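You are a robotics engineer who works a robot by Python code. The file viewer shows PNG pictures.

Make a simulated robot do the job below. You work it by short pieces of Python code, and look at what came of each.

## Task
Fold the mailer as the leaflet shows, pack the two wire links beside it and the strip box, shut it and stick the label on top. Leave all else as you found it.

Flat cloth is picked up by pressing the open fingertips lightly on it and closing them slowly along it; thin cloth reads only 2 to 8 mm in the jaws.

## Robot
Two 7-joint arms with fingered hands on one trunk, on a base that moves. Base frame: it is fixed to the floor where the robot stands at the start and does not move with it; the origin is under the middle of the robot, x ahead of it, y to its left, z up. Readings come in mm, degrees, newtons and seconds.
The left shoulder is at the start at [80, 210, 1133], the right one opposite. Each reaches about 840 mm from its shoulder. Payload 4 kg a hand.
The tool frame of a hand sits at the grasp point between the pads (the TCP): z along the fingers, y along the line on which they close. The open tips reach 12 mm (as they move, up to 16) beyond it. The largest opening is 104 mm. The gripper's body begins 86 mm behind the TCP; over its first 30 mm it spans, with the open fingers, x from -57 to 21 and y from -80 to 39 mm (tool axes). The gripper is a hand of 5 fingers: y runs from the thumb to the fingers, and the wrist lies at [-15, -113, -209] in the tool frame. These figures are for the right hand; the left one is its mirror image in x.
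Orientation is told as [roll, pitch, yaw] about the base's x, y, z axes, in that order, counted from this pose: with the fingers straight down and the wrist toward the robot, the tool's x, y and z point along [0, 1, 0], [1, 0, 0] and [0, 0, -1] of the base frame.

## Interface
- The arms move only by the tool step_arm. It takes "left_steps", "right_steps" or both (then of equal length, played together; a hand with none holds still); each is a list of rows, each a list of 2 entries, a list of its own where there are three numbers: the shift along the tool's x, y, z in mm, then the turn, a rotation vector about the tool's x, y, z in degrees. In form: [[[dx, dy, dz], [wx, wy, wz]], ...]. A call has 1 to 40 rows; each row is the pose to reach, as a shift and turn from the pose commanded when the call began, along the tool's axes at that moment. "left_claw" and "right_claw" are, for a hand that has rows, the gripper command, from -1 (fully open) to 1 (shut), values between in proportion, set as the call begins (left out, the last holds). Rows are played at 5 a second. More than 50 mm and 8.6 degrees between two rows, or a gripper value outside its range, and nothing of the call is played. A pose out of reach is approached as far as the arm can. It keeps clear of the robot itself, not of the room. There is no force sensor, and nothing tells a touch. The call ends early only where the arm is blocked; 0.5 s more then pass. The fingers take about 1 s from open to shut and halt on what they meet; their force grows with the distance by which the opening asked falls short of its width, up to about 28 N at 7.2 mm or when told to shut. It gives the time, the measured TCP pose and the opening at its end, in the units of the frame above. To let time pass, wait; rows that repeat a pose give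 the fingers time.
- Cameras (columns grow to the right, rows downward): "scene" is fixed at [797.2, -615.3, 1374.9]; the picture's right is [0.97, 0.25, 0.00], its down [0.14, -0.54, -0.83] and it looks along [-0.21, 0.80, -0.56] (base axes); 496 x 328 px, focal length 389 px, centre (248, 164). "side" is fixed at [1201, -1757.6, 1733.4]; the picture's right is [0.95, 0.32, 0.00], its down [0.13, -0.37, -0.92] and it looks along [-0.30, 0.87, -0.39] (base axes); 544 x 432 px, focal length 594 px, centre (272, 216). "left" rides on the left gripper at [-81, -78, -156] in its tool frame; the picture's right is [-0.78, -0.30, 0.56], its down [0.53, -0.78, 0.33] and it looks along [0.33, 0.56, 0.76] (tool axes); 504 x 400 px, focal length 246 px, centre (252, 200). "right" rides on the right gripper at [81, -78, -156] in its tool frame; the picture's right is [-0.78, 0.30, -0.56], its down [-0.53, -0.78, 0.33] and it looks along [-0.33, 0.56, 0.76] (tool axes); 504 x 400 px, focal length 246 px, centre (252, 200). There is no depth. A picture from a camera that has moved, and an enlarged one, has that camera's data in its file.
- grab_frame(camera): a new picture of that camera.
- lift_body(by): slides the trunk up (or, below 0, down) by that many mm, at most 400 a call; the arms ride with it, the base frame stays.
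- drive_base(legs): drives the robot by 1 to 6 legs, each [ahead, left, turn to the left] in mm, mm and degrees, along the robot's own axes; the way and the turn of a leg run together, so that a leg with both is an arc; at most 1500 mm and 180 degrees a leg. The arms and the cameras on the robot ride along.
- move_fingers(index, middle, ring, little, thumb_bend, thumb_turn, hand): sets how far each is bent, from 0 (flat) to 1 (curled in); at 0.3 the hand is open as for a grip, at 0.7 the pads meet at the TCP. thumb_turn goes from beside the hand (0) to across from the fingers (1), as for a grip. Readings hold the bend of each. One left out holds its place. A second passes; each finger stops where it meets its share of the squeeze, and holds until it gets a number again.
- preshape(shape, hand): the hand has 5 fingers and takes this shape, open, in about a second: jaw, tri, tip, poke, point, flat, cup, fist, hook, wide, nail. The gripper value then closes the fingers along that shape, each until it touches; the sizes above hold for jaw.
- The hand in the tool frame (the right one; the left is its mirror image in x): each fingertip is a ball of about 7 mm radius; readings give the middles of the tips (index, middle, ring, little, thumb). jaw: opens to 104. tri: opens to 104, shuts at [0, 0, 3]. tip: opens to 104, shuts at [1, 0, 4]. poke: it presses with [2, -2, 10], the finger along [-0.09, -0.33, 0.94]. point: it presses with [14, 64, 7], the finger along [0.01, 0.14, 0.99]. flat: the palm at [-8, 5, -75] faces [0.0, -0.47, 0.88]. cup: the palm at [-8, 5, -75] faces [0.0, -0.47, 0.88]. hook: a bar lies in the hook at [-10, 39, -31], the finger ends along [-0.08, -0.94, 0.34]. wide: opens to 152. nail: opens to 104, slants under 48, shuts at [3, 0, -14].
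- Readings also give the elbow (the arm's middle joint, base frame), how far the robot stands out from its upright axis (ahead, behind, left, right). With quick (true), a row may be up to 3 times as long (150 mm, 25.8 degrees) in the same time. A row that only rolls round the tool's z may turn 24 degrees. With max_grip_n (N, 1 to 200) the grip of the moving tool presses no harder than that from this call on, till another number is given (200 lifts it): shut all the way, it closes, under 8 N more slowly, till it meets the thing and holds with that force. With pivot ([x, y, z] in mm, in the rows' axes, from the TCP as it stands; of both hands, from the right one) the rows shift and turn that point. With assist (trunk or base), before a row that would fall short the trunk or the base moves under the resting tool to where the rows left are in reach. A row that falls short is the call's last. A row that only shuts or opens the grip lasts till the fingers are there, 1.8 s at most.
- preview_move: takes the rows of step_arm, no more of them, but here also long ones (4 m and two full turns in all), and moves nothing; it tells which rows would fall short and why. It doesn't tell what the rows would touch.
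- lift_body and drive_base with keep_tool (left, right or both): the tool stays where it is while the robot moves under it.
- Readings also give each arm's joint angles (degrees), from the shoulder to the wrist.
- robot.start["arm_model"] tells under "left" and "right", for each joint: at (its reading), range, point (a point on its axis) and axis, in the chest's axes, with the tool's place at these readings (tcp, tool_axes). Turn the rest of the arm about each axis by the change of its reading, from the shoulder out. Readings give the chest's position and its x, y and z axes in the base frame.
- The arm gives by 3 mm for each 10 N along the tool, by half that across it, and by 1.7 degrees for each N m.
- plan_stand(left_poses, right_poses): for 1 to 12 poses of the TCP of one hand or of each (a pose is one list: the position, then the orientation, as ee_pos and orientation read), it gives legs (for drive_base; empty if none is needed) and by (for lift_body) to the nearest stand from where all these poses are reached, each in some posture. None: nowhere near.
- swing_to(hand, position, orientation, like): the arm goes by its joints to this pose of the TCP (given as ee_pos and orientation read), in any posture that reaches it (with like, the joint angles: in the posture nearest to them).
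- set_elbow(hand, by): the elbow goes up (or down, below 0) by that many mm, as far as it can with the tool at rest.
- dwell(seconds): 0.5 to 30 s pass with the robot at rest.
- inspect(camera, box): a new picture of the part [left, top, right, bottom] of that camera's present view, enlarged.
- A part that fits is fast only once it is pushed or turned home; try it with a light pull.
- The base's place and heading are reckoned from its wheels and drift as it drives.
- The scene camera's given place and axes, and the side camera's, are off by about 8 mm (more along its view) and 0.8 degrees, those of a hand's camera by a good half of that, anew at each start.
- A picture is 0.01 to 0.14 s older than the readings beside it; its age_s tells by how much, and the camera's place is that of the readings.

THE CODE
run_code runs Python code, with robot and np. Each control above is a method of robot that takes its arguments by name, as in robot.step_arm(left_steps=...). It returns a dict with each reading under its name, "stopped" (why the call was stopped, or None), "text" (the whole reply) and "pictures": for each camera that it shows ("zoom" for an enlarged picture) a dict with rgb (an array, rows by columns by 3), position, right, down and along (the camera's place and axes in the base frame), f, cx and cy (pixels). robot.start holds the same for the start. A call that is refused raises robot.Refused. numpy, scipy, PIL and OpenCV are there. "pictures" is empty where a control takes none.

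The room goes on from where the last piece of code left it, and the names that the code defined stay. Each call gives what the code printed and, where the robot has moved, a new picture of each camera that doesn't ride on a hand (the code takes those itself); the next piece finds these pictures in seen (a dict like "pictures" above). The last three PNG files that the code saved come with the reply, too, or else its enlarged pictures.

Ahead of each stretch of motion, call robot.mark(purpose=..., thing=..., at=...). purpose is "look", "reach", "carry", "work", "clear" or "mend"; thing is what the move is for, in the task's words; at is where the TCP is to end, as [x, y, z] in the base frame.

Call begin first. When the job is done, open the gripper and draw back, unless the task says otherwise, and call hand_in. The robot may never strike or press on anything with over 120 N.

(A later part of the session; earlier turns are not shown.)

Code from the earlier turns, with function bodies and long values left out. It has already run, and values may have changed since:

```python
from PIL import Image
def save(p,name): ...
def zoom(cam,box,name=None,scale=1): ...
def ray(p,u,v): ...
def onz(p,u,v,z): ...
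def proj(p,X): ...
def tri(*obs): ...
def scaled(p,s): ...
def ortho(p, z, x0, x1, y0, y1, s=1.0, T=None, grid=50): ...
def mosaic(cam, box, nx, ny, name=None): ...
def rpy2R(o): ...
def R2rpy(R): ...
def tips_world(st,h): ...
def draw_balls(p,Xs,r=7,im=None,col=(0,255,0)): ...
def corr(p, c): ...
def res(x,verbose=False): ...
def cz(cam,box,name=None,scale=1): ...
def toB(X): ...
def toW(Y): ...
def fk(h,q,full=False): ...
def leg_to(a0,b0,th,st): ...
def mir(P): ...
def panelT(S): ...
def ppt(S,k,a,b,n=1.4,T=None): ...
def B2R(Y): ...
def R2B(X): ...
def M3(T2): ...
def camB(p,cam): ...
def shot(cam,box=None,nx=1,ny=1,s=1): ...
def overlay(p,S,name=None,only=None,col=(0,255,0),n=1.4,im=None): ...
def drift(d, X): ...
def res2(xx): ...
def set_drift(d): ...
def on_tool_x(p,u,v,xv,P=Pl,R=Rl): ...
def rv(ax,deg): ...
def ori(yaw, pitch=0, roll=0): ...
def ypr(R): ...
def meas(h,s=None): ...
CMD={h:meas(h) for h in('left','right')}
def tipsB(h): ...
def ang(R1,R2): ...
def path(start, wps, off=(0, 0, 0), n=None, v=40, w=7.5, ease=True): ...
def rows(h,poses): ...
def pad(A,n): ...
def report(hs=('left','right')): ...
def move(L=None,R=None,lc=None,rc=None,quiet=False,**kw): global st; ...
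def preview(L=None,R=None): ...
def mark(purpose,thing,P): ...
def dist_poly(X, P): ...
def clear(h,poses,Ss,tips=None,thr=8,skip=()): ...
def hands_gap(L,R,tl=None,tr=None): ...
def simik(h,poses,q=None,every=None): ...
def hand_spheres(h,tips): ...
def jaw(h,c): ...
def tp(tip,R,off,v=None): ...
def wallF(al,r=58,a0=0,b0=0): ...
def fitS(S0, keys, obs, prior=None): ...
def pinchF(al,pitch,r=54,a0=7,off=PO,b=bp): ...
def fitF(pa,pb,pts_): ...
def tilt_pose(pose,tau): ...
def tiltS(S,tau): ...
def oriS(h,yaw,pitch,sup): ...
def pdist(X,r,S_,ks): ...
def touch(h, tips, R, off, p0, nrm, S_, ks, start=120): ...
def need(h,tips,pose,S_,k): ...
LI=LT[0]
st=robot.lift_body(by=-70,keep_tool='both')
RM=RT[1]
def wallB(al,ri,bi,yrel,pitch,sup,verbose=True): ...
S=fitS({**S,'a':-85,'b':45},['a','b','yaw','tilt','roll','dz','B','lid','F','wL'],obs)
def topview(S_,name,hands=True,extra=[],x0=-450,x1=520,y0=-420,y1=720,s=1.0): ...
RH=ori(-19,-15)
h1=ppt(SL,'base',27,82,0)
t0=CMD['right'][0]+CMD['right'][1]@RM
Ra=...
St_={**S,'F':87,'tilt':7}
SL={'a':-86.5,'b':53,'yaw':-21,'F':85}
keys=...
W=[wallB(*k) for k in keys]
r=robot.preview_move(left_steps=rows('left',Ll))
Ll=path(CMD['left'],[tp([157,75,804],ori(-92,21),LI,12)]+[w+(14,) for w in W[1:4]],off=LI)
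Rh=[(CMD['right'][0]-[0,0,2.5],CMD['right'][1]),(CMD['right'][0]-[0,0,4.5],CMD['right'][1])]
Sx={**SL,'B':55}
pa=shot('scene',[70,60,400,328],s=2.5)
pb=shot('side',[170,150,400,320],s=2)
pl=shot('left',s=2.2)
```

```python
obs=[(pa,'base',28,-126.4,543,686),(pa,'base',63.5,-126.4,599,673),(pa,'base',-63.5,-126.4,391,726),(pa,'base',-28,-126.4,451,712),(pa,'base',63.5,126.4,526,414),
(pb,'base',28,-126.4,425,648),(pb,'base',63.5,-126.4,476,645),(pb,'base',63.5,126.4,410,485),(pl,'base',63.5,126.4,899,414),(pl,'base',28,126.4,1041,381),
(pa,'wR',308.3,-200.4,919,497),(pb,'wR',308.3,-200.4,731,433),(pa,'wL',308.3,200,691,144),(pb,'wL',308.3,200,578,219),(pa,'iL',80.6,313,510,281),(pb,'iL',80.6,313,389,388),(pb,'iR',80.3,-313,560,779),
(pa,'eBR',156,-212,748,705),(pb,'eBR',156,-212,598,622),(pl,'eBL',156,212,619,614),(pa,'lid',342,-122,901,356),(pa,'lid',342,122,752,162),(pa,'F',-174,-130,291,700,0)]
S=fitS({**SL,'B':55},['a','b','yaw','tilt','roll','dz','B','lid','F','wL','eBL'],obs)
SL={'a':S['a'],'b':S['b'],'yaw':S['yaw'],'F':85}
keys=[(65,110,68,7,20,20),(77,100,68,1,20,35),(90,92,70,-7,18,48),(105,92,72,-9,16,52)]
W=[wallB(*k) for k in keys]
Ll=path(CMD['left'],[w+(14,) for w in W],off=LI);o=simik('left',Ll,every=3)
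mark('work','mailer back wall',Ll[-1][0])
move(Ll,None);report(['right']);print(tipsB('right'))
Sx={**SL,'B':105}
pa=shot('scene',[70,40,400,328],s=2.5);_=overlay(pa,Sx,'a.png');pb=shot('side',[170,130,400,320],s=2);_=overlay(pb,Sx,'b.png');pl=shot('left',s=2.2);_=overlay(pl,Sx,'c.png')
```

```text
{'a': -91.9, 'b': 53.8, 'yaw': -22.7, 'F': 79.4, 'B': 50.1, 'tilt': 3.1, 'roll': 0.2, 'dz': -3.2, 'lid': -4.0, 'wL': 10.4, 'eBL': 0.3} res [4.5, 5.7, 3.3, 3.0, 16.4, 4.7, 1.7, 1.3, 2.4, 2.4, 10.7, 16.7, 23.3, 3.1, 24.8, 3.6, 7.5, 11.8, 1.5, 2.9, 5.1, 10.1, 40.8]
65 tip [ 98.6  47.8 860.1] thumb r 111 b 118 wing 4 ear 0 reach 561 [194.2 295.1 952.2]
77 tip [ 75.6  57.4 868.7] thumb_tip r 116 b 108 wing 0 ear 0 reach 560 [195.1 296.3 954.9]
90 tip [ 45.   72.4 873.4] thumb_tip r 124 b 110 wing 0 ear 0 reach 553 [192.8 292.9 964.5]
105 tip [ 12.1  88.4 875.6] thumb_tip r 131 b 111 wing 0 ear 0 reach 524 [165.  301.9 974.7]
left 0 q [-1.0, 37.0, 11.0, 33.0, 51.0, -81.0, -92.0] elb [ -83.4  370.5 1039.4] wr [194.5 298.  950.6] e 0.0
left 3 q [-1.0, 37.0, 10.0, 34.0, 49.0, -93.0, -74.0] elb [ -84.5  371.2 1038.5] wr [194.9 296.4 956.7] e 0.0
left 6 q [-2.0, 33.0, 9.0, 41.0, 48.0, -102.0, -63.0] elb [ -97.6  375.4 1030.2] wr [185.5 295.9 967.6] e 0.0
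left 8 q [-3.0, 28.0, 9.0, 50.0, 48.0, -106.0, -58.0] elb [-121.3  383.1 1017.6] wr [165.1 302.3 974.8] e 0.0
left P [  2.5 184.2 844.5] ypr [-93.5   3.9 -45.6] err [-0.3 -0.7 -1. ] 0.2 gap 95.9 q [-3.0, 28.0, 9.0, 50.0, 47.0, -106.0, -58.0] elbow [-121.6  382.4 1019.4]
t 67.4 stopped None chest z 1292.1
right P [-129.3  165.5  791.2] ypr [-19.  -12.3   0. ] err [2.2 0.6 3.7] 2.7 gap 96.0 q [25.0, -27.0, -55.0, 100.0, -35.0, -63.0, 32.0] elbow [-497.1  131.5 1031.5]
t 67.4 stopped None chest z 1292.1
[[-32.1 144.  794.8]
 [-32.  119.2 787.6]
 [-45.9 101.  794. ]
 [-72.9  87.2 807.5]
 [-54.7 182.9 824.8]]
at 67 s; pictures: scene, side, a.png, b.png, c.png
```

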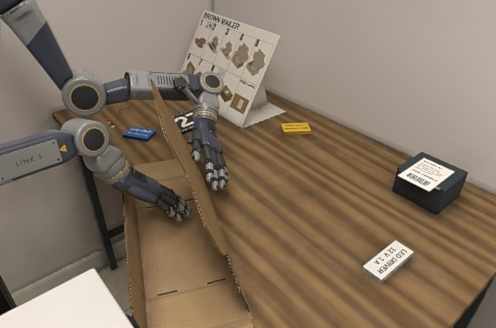

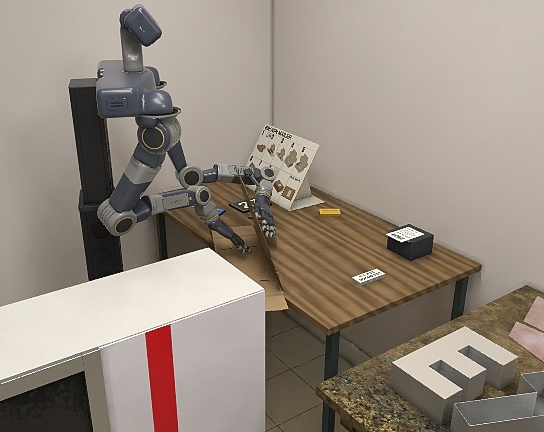

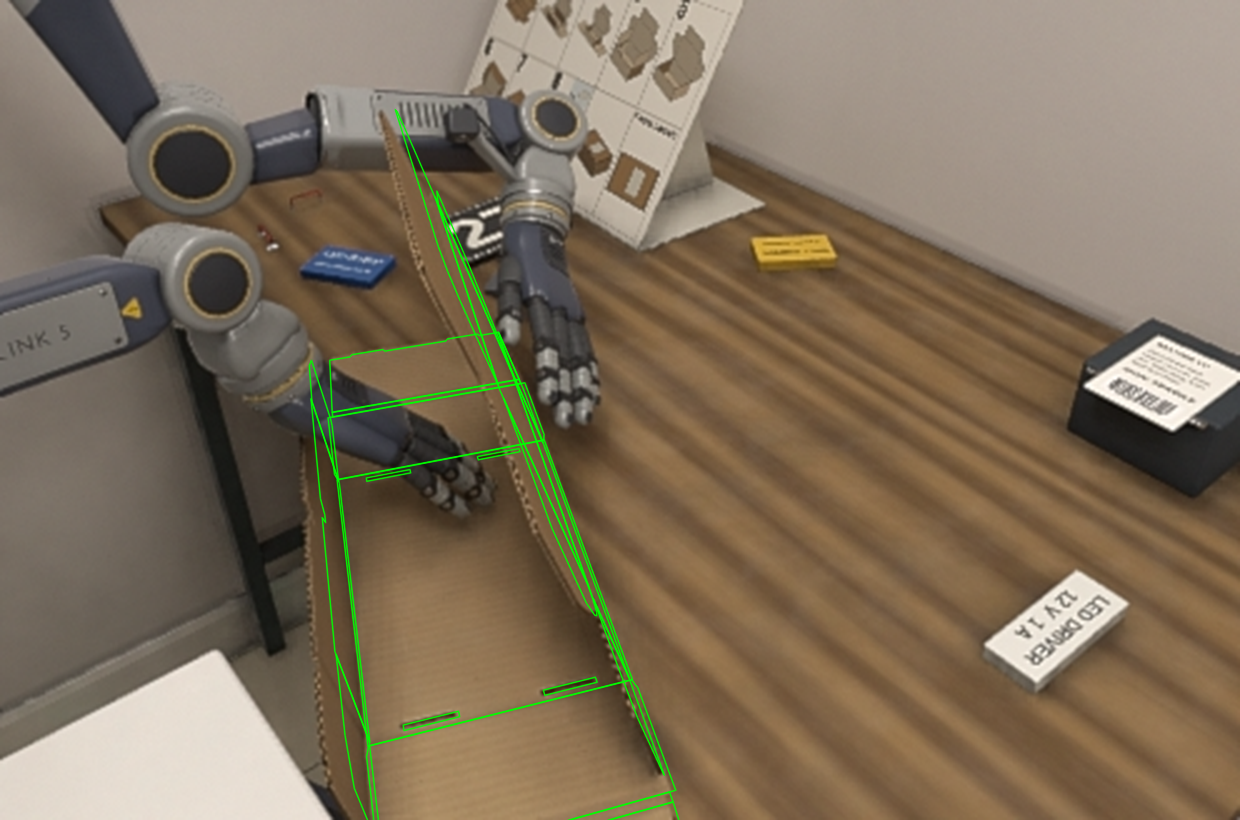

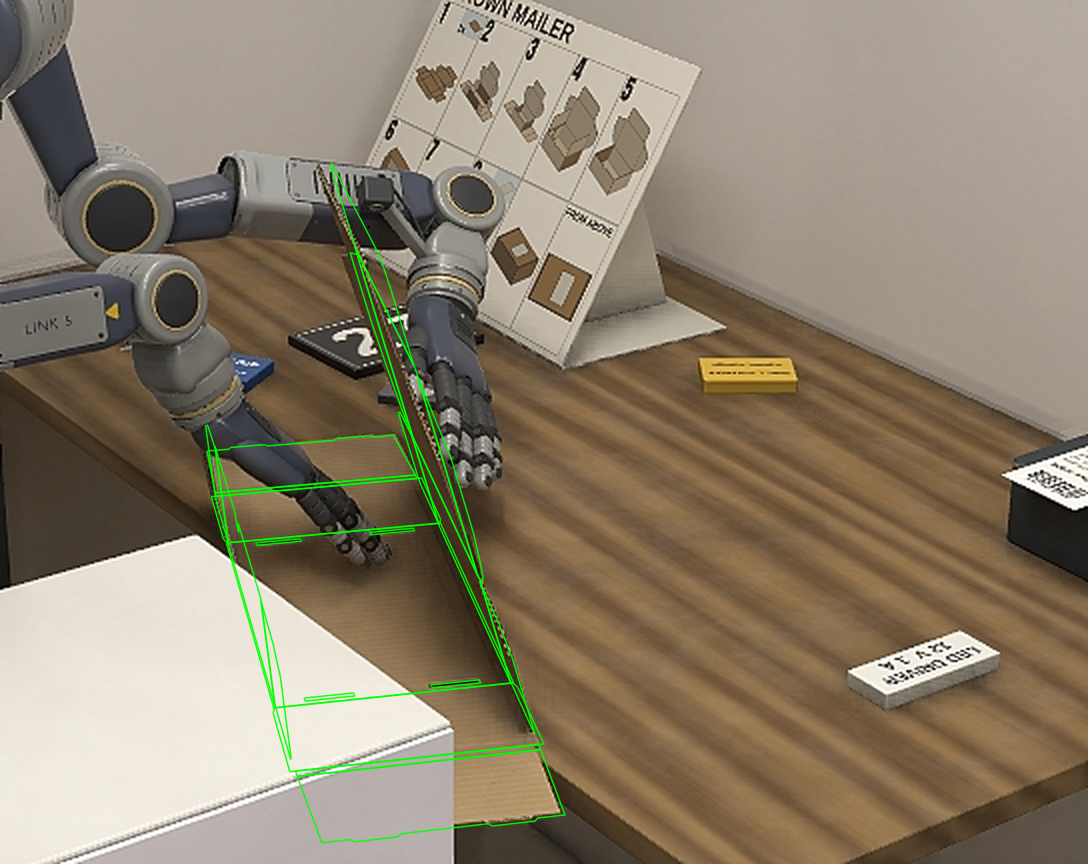

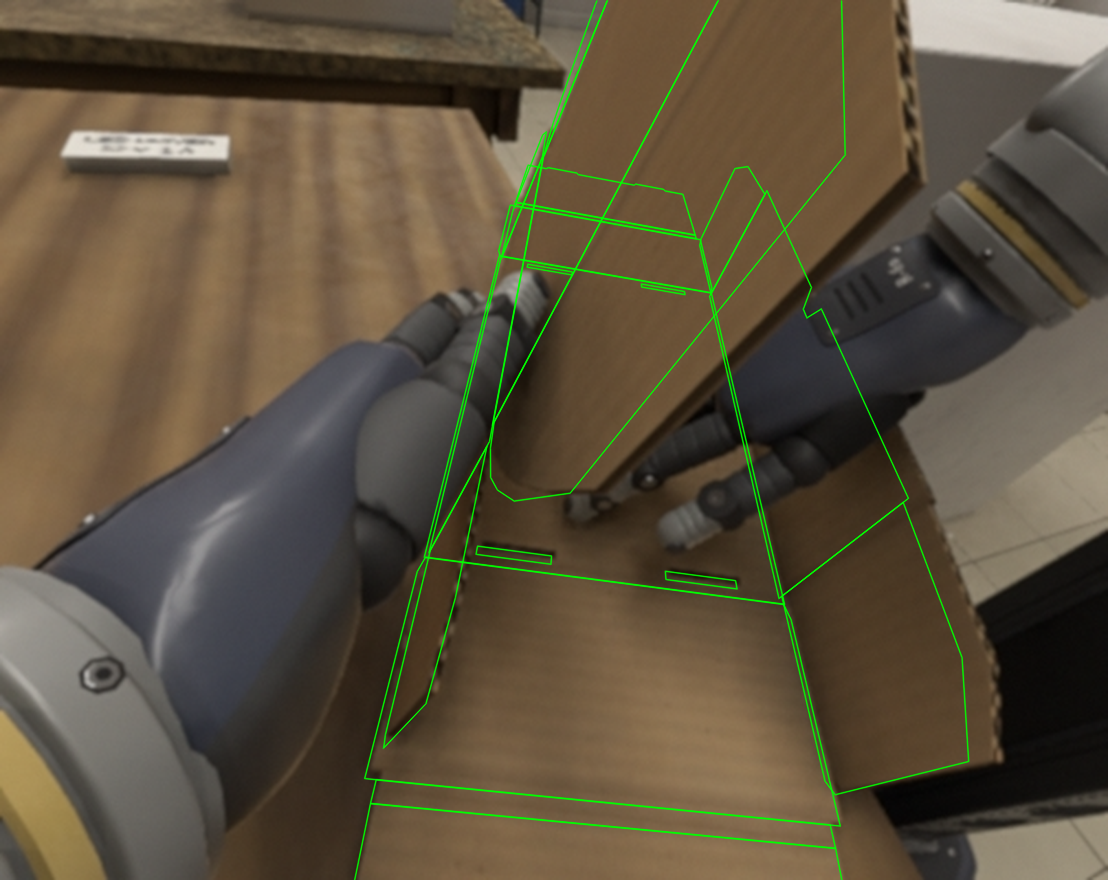

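```python
SL={'a':-93,'b':53,'yaw':-22.7,'F':79}
nm,C,r=hand_spheres('right',st['right_fingertips'])
def lidneed(pose,al):
    X=pose[0]+C@pose[1].T
    for e in range(-60,1,1):
        if pdist(X,r,{**SL,'B':al,'lid':e},['lid','tuck','wL','wR'])<0: return e-1
    return 0
Rm=meas('right')
for al in (120,125,130,135,139): print(al,lidneed(Rm,al),round(pdist(Rm[0]+C@Rm[1].T,r,{**SL,'B':al},['B','eBL']),1),[lidneed((Rm[0]+d_*np.array([-0.92,0.39,0]),Rm[1]),al) for d_ in (10,20)])
clear('right',[Rm],SL,thr=15);R_,t_=panelT(SL)['base'];print((tipsB('right')-t_)@R_)
keys=[(116,92,73,-9,15,52),(127,92,76,-8,13,50),(138,92,80,-6,11,48)]
W=[wallB(*k) for k in keys]
Ll=path(CMD['left'],[w+(10,) for w in W],off=LI);o=simik('left',Ll,every=3);hands_gap(Ll,[Rm]);clear('left',Ll[-1:],{**SL,'B':138,'lid':-12},thr=15)
Image.fromarray(shot('right',s=2)['rgb']).save('a.png')
```

```text
120 0 36.7 [0, 0]
125 0 32.5 [0, 0]
130 -6 24.9 [-4, -3]
135 -13 17.4 [-11, -9]
139 -19 11.7 [-17, -15]
right near: {'base': (-2.3, 'middle_tip', 0), 'table': (0.6, 'middle_tip', 0)}
[[ 21.  107.4  13.4]
 [ 30.8  84.6   6.2]
 [ 25.   62.5  12.5]
 [  5.3  39.3  26. ]
 [-14.8 134.6  43.3]]
116 tip [-11.7  98.1 869.7] thumb_tip r 133 b 111 wing 0 ear 0 reach 504 [140.3 310.1 973.3]
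127 tip [-28.  108.2 860.6] middle_tip r 68 b 73 wing 0 ear 0 reach 486 [118.7 319.  973.7]
138 tip [-37.3 116.4 852.7] middle_tip r 69 b 78 wing 0 ear 0 reach 470 [100.4 328.  975.3]
left 0 q [-3.0, 27.0, 9.0, 52.0, 47.0, -106.0, -58.0] elb [-130.5  385.2 1015.2] wr [156.4 304.8 975. ] e 0.001
left 3 q [-4.0, 21.0, 9.0, 60.0, 47.0, -106.0, -57.0] elb [-157.   395.5 1004.9] wr [130.8 314.2 974.1] e 0.0
left 6 q [-4.0, 14.0, 9.0, 68.0, 46.0, -104.0, -57.0] elb [-188.3  409.   996.6] wr [100.6 328.5 975.5] e 0.0
hands (17.2, 'middle_tip', 'middle', 6)
left near: {'B': (-4.3, 'middle_tip', 0), 'lid': (2.7, 'index_tip', 0), 'wL': (6.5, 'thumb', 0), 'eBL': (10.1, 'little_tip', 0)}
at 67 s; pictures: a.png
```

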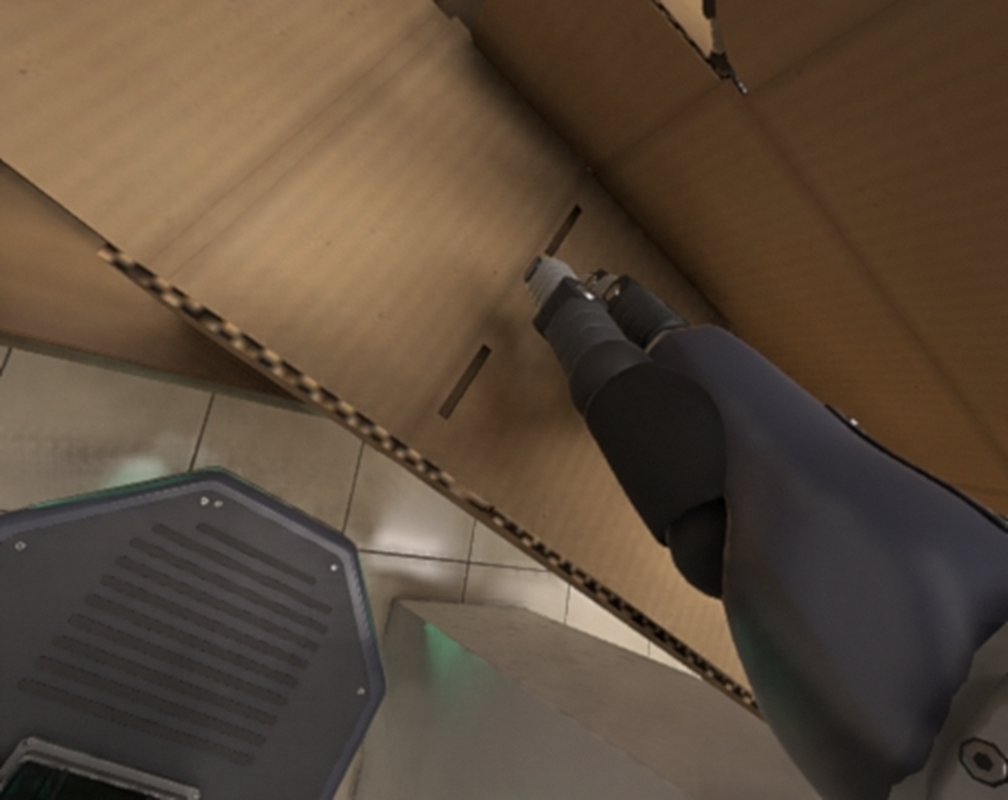

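```python
tR=CMD['right'][0]+CMD['right'][1]@RM
Rr=path(CMD['right'],[tp(tR+[0,0,1.5],ori(-19,-11),RM)],off=RM,n=4)
clear('right',Rr[-1:],SL,thr=15)
mark('work','mailer back wall',Ll[-1][0])
move(Ll,Rr);print(tipsB('right'),tipsB('left'))
Sx={**SL,'B':138,'lid':-12}
pa=shot('scene',[40,40,370,328],s=2.5);_=overlay(pa,Sx,'a.png');pb=shot('side',[150,130,380,320],s=2);_=overlay(pb,Sx,'b.png');pl=shot('left',s=2.2);_=overlay(pl,Sx,'c.png')
```

```text
right near: {'base': (-7.0, 'middle_tip', 0), 'F': (6.5, 'thumb', 0), 'table': (-6.8, 'middle_tip', 0)}
left P [-43.9 211.8 828.4] ypr [-89.8   0.5 -40.3] err [ 1.9 -2.2  2.4] 0.4 gap 0.1 q [-4.0, 14.0, 9.0, 69.0, 46.0, -104.0, -57.0] elbow [-187.4  406.9  994.2]
right P [-130.5  164.3  784.4] ypr [-18.8  -8.9  -0.1] err [ 1.3 -0.6  3. ] 2.1 gap 96.0 q [22.0, -30.0, -52.0, 100.0, -39.0, -57.0, 35.0] elbow [-507.9  132.  1037.6]
t 69.3 stopped None chest z 1291.6
[[-33.7 143.3 793.9]
 [-31.4 120.4 786. ]
 [-47.2 100.3 793.2]
 [-74.9  88.1 805.4]
 [-58.  182.7 821.7]] [[-34.3 114.6 856.8]
 [-20.6 104.8 839. ]
 [ -1.9 115.1 825.7]
 [ 22.2 136.9 820.7]
 [-44.3 156.7 890.9]]
at 69 s; pictures: scene, side, a.png, b.png, c.png
```

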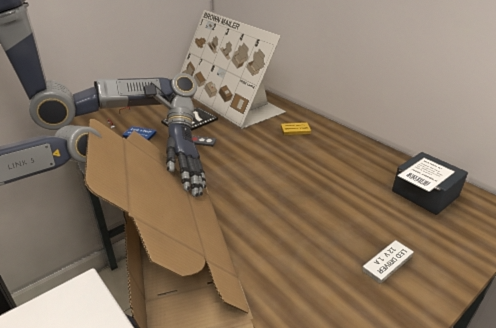

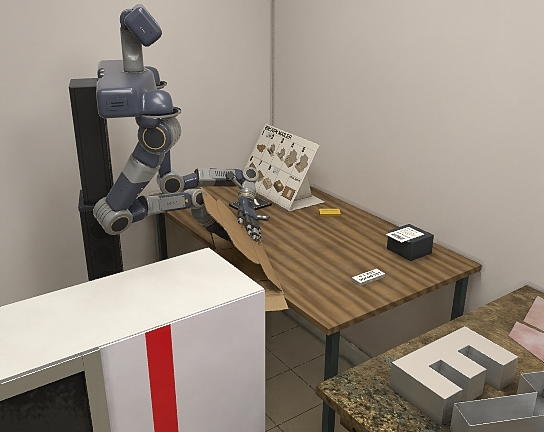

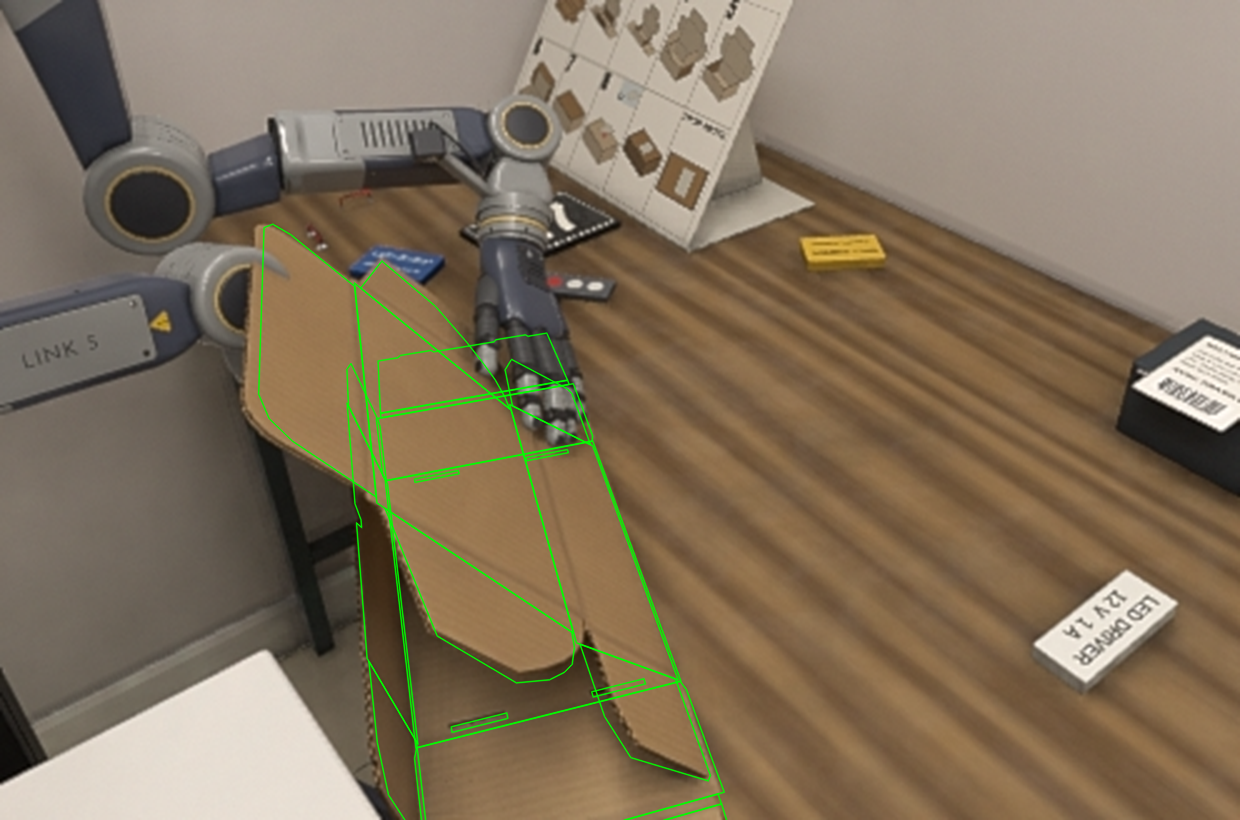

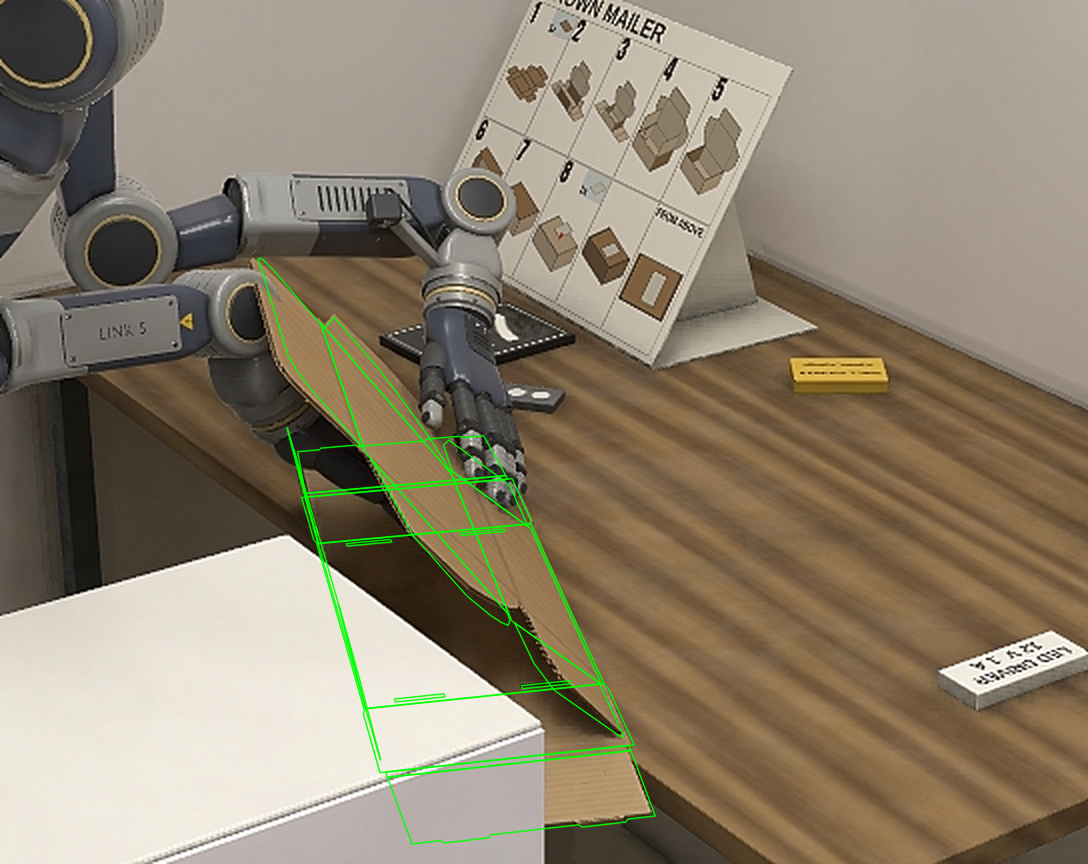

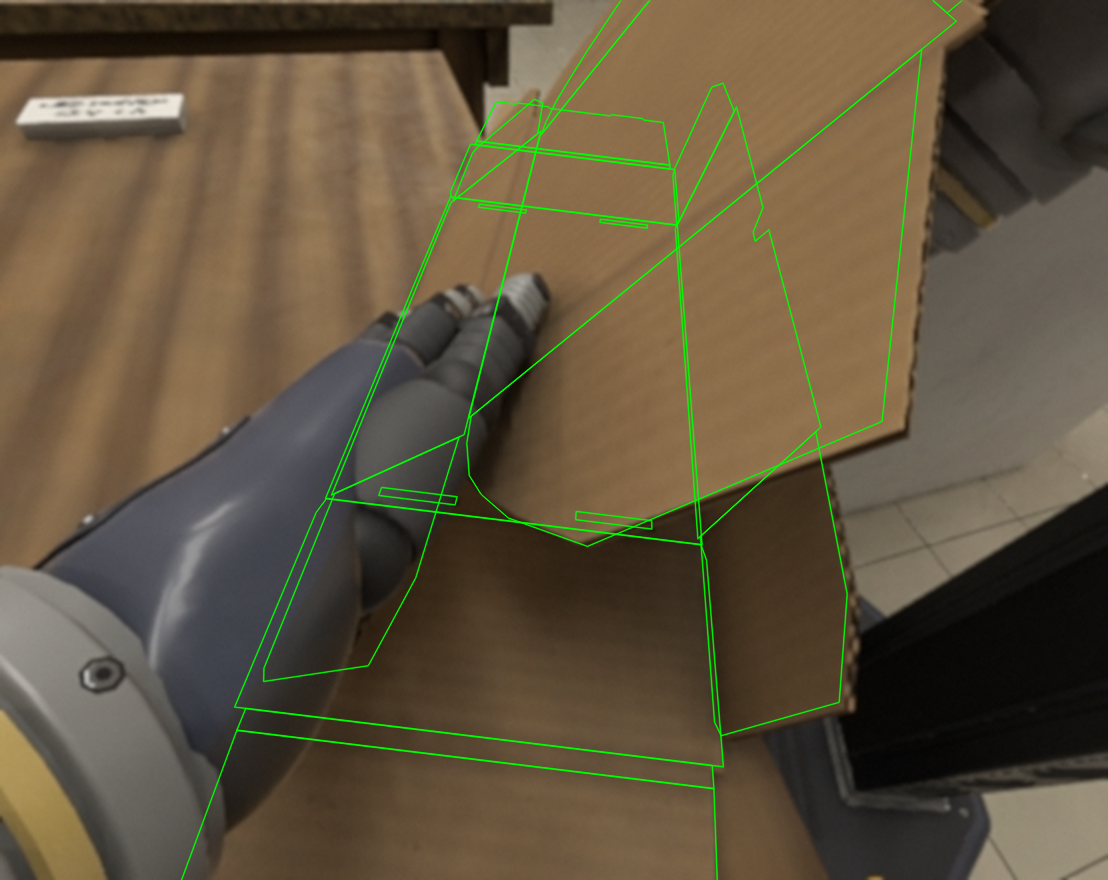

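```python
obs=[(pa,'eBR',156,-212,638,741,-1.45),(pa,'B',174,-130,589,640,-1.45),(pa,'wR',248.5,-201,521,671,-1.45),(pa,'wR',308.3,-200.4,436,629,-1.45),(pb,'eBR',156,-212,561,681,-1.45),(pl,'wL',308.3,200,906,430,-1.45),(pl,'wL',248,200,585,541,-1.45)]
S=fitS({**SL,'B':131},['B','lid'],obs)
dB=139-S['B']
Lp=wallB(138+dB,92,80,-6,10,46)
Ll=path(CMD['left'],[Lp+(5,)],off=LI)
clear('left',Ll[-1:],{**SL,'B':139,'lid':-6},thr=15)
move(Ll,None);report(['right'])
Sx={**SL,'B':139,'lid':-6}
pa=shot('scene',[40,40,370,328],s=2.5);_=overlay(pa,Sx,'a.png');pb=shot('side',[150,130,380,320],s=2);_=overlay(pb,Sx,'b.png')
```

```text
{'a': -93, 'b': 53, 'yaw': -22.7, 'F': 79, 'B': 133.6, 'lid': -2.1} res [8.0, 7.3, 10.1, 12.1, 1.9, 5.2, 2.7]
143.4 tip [-42.4 118.6 848. ] middle_tip r 69 b 78 wing 0 ear 0 reach 466 [ 94.6 327.7 975.6]
left near: {'B': (-2.0, 'ring_tip', 0), 'lid': (-0.3, 'index_tip', 0), 'wL': (5.4, 'thumb_tip', 0), 'eBL': (6.9, 'little_tip', 0)}
left P [-46.  213.7 823. ] ypr [-90.9   1.3 -38.1] err [ 2.3 -2.6  1.9] 1.1 gap 0.1 q [-4.0, 12.0, 8.0, 70.0, 46.0, -103.0, -58.0] elbow [-193.6  413.3  994.8]
t 70.2 stopped None chest z 1291.6
right P [-131.1  165.   784.9] ypr [-18.8  -9.2  -0.1] err [0.8 0.1 3.5] 1.8 gap 96.0 q [22.0, -29.0, -52.0, 100.0, -39.0, -58.0, 35.0] elbow [-507.   134.9 1040.2]
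t 70.2 stopped None chest z 1291.6
at 70 s; pictures: scene, side, a.png, b.png
```

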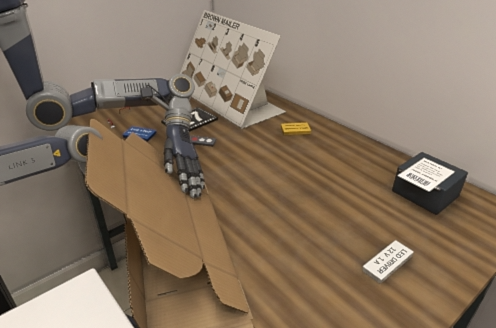

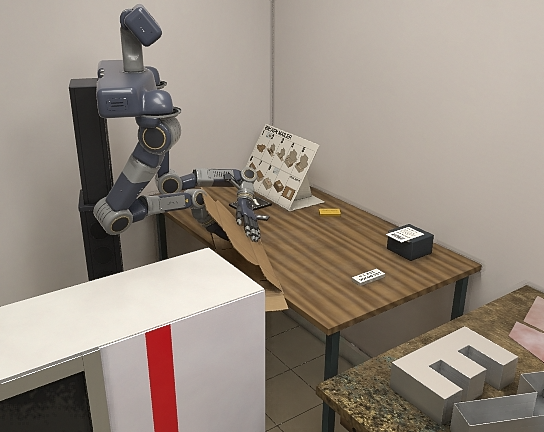

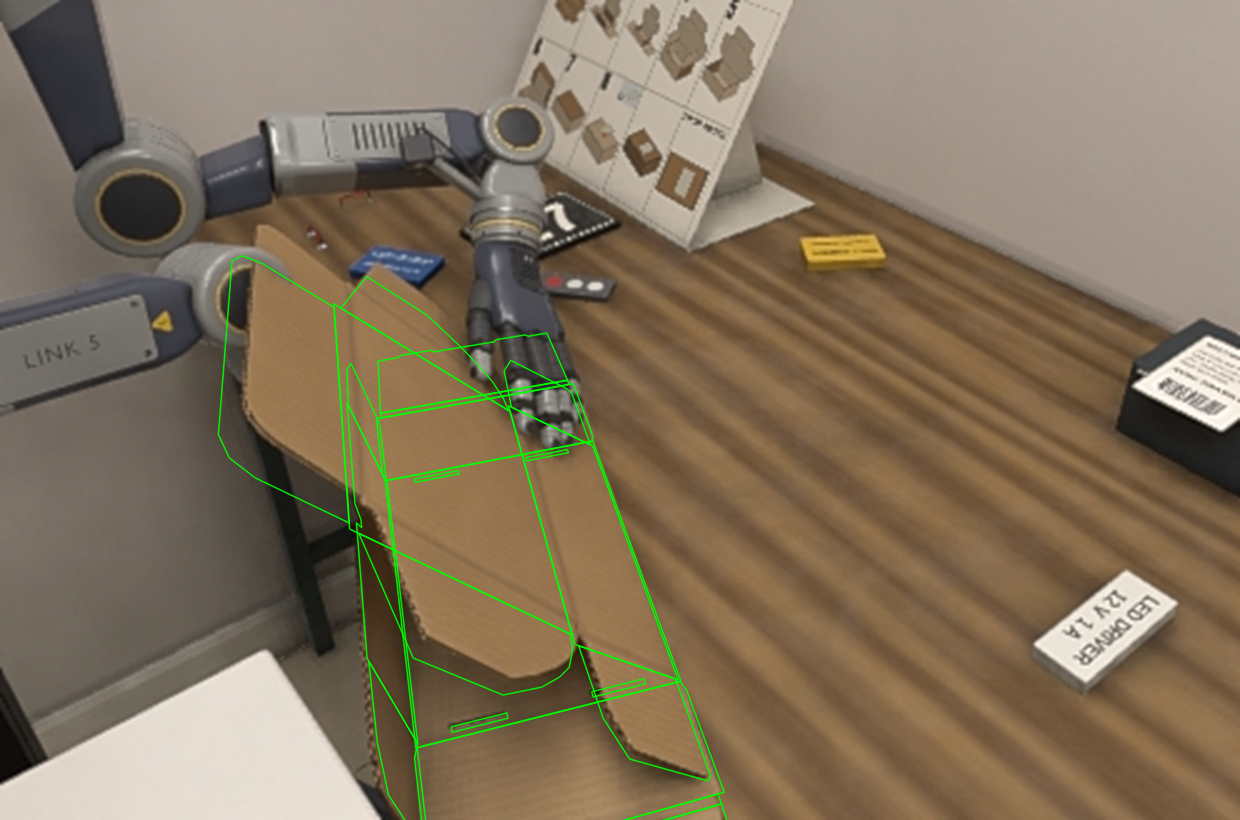

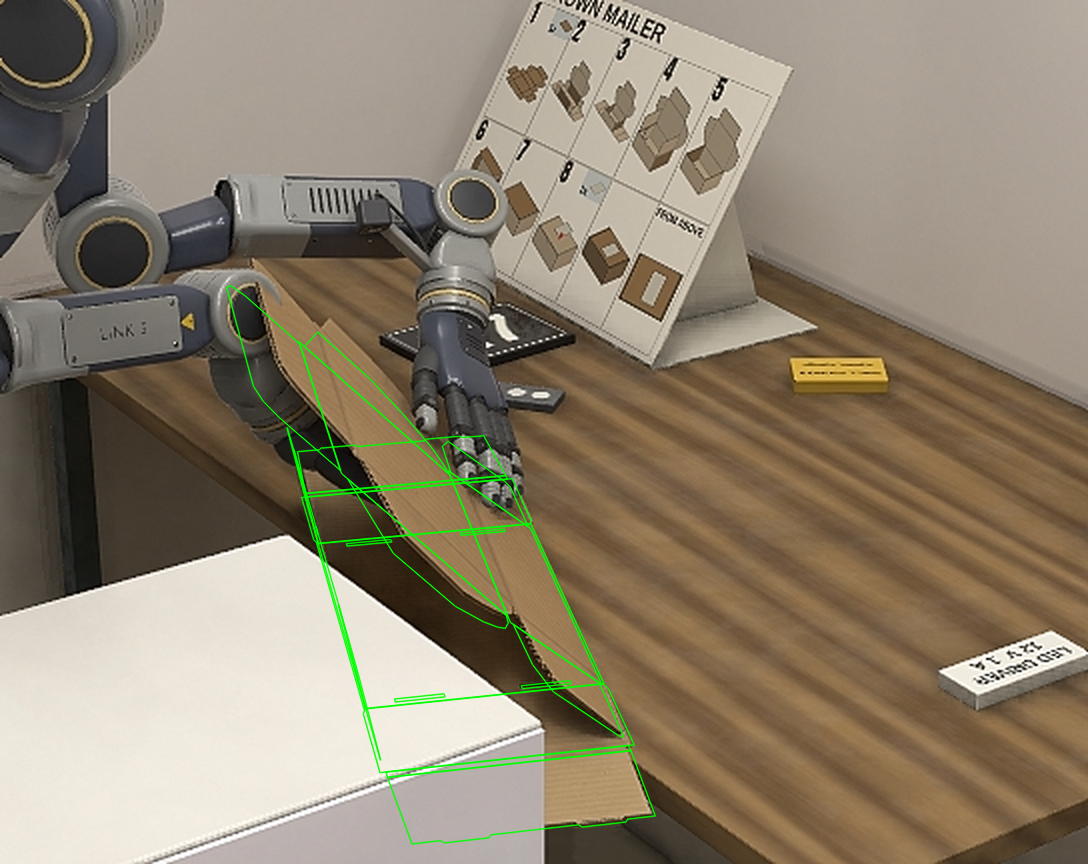

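```python
keys=[(125,92,78,-7,12,48),(105,92,80,-8,15,48),(88,95,90,-4,16,42),(72,100,115,4,16,30)]
W=[wallB(*k) for k in keys]
Ll=path(CMD['left'],[w+(18,) for w in W],off=LI);o=simik('left',Ll,every=4)
mark('clear','mailer back wall',Ll[-1][0])
move(Ll,None);report(['right'])
Sx={**SL,'B':89,'lid':0}
pa=shot('scene',[70,40,400,328],s=2.5);_=overlay(pa,Sx,'a.png');pb=shot('side',[170,130,400,320],s=2);_=overlay(pb,Sx,'b.png');pl=shot('left',s=2.2);_=overlay(pl,Sx,'c.png')
```

```text
125 tip [-25.4 109.3 861.7] index_tip r 92 b 78 wing 0 ear 0 reach 481 [117.  320.3 979.8]
105 tip [ 15.8  94.2 876.2] thumb_tip r 131 b 119 wing 0 ear 0 reach 519 [164.9 307.7 980.9]
88 tip [ 54.3  88.9 875.3] thumb_tip r 124 b 129 wing 90 ear 0 reach 539 [190.  312.4 977.4]
72 tip [ 68.6 110.1 873.4] index r 103 b 123 wing 56 ear 0 reach 519 [173.9 347.5 979.8]
left 0 q [-4.0, 16.0, 8.0, 67.0, 46.0, -105.0, -58.0] elb [-177.8  405.6  998.1] wr [110.6 322.7 979.5] e 0.0
left 4 q [-1.0, 30.0, 9.0, 48.0, 46.0, -103.0, -63.0] elb [-112.7  383.  1022.1] wr [175.7 309.2 980. ] e 0.0
left 7 q [3.0, 27.0, 10.0, 52.0, 47.0, -97.0, -75.0] elb [-120.8  394.2 1016.7] wr [174.  348.  979.9] e 0.0
left P [ 65.6 199.2 827.8] ypr [-95.3  12.5 -27.2] err [ 0.3 -1.2  0.5] 0.4 gap 0.1 q [3.0, 28.0, 10.0, 52.0, 47.0, -97.0, -75.0] elbow [-119.4  392.2 1016.5]
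t 72.5 stopped None chest z 1291.6
right P [-130.5  164.9  785.3] ypr [-18.8  -9.1  -0.1] err [1.3 0.  3.9] 1.9 gap 96.0 q [22.0, -29.0, -52.0, 100.0, -39.0, -58.0, 35.0] elbow [-505.7  133.5 1037. ]
t 72.5 stopped None chest z 1291.6
at 72 s; pictures: scene, side, a.png, b.png, c.png
```

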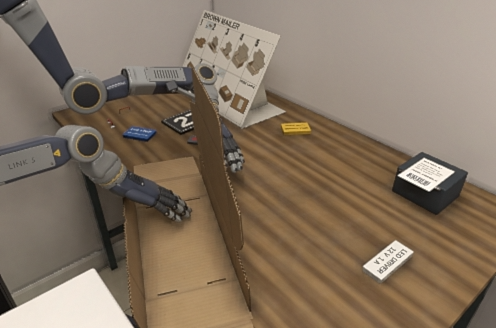

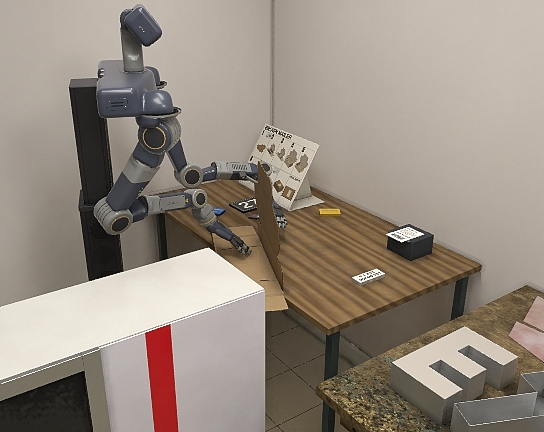

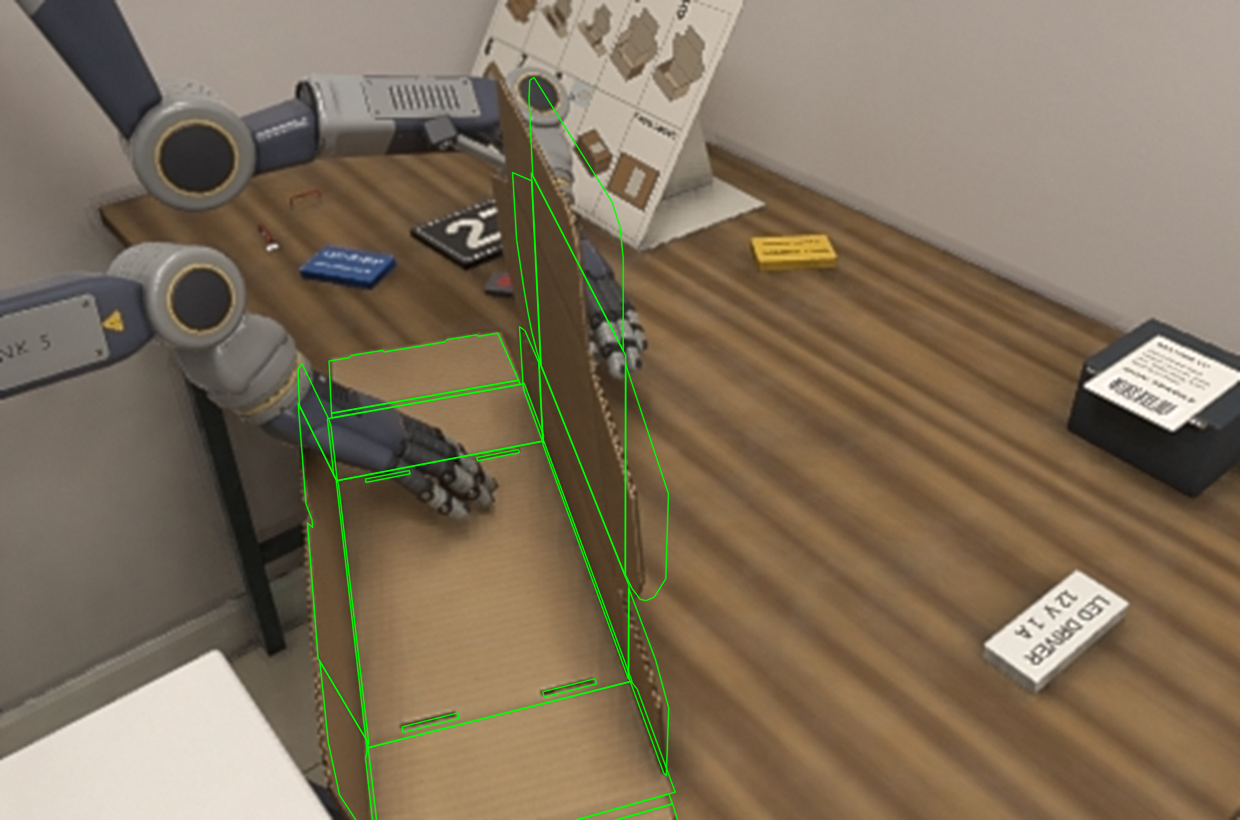

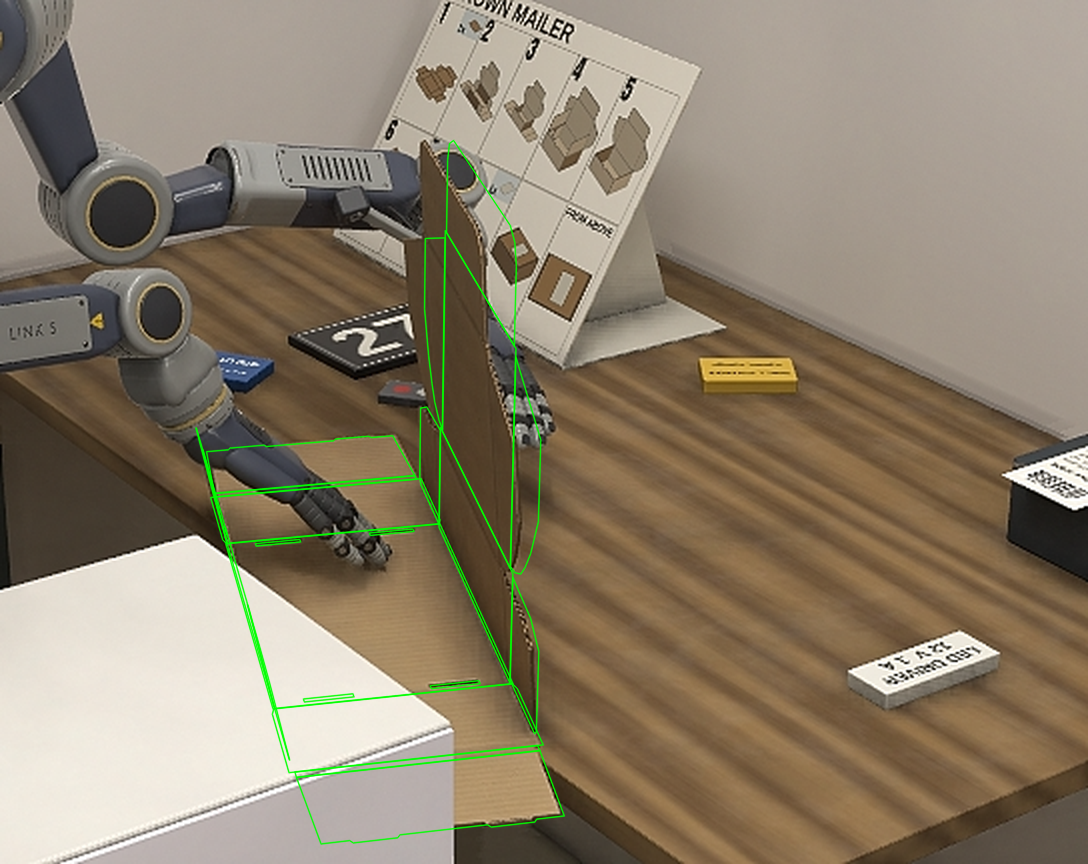

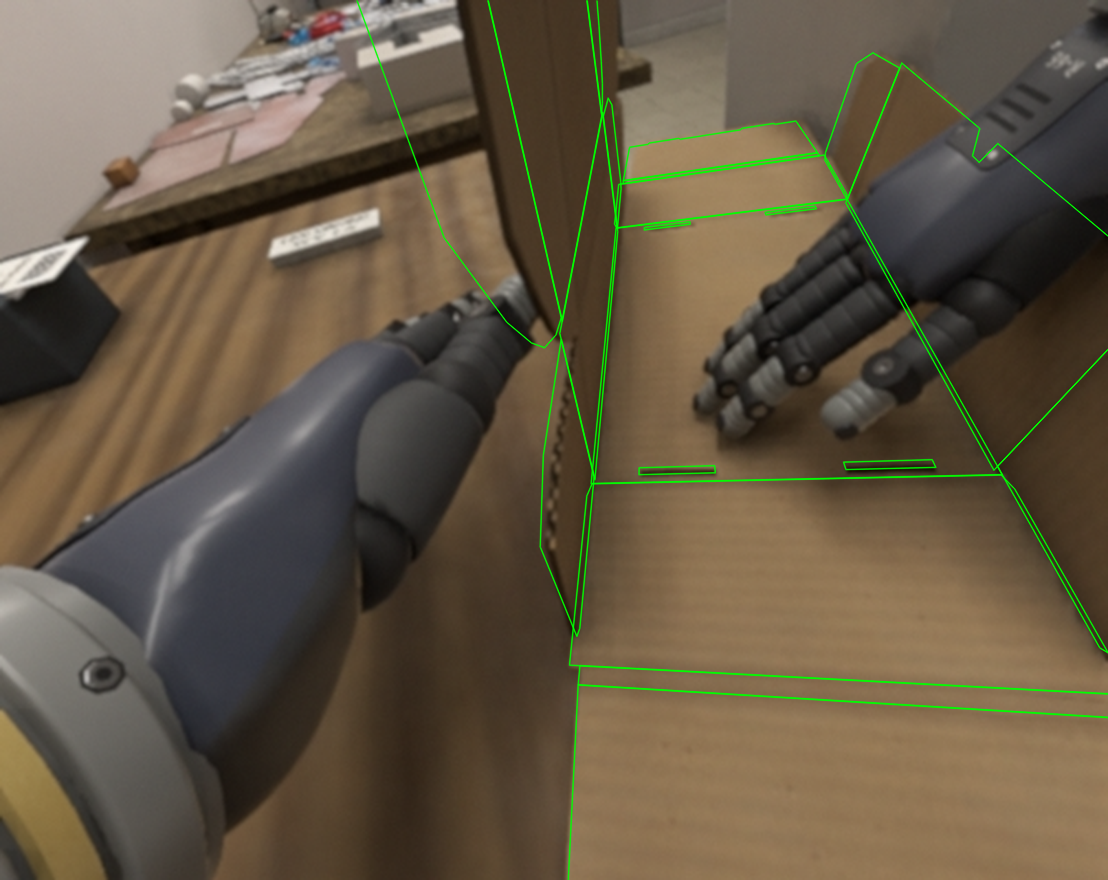

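```python
obs=[(pa,'eBR',156,-212,660,706,0),(pa,'wR',248.5,-201,644,590,0),(pa,'wR',308.3,-200.4,635,497,0),(pb,'eBR',156,-212,531,648,0),(pb,'wL',308.3,200,405,238,0),(pa,'wL',308.3,200,493,175,0),(pl,'wL',248,200,508,246,0),(pl,'eBL',156,212,550,548,0),(pb,'wR',308.3,-200.4,517,445,0)]
S=fitS({**SL,'B':92},['B','lid','wL'],obs)
clear('left',[meas('left')],S,thr=30);clear('right',[meas('right')],S,thr=30)
topview(S,'b.png')
```

```text
{'a': -93, 'b': 53, 'yaw': -22.7, 'F': 79, 'B': 93.8, 'lid': -0.0, 'wL': 0.5} res [4.4, 5.3, 4.6, 4.6, 2.7, 2.6, 14.4, 4.7, 2.6]
left near: {'B': (29.5, 'thumb_tip', 0), 'lid': (23.5, 'thumb_tip', 0), 'wL': (6.8, 'thumb_tip', 0), 'eBL': (27.5, 'thumb_tip', 0)}
right near: {'base': (-1.3, 'middle_tip', 0), 'F': (6.6, 'thumb', 0), 'eFL': (19.0, 'thumb', 0), 'oL': (22.0, 'index_tip', 0), 'table': (1.6, 'middle_tip', 0)}
at 72 s; pictures: b.png
```

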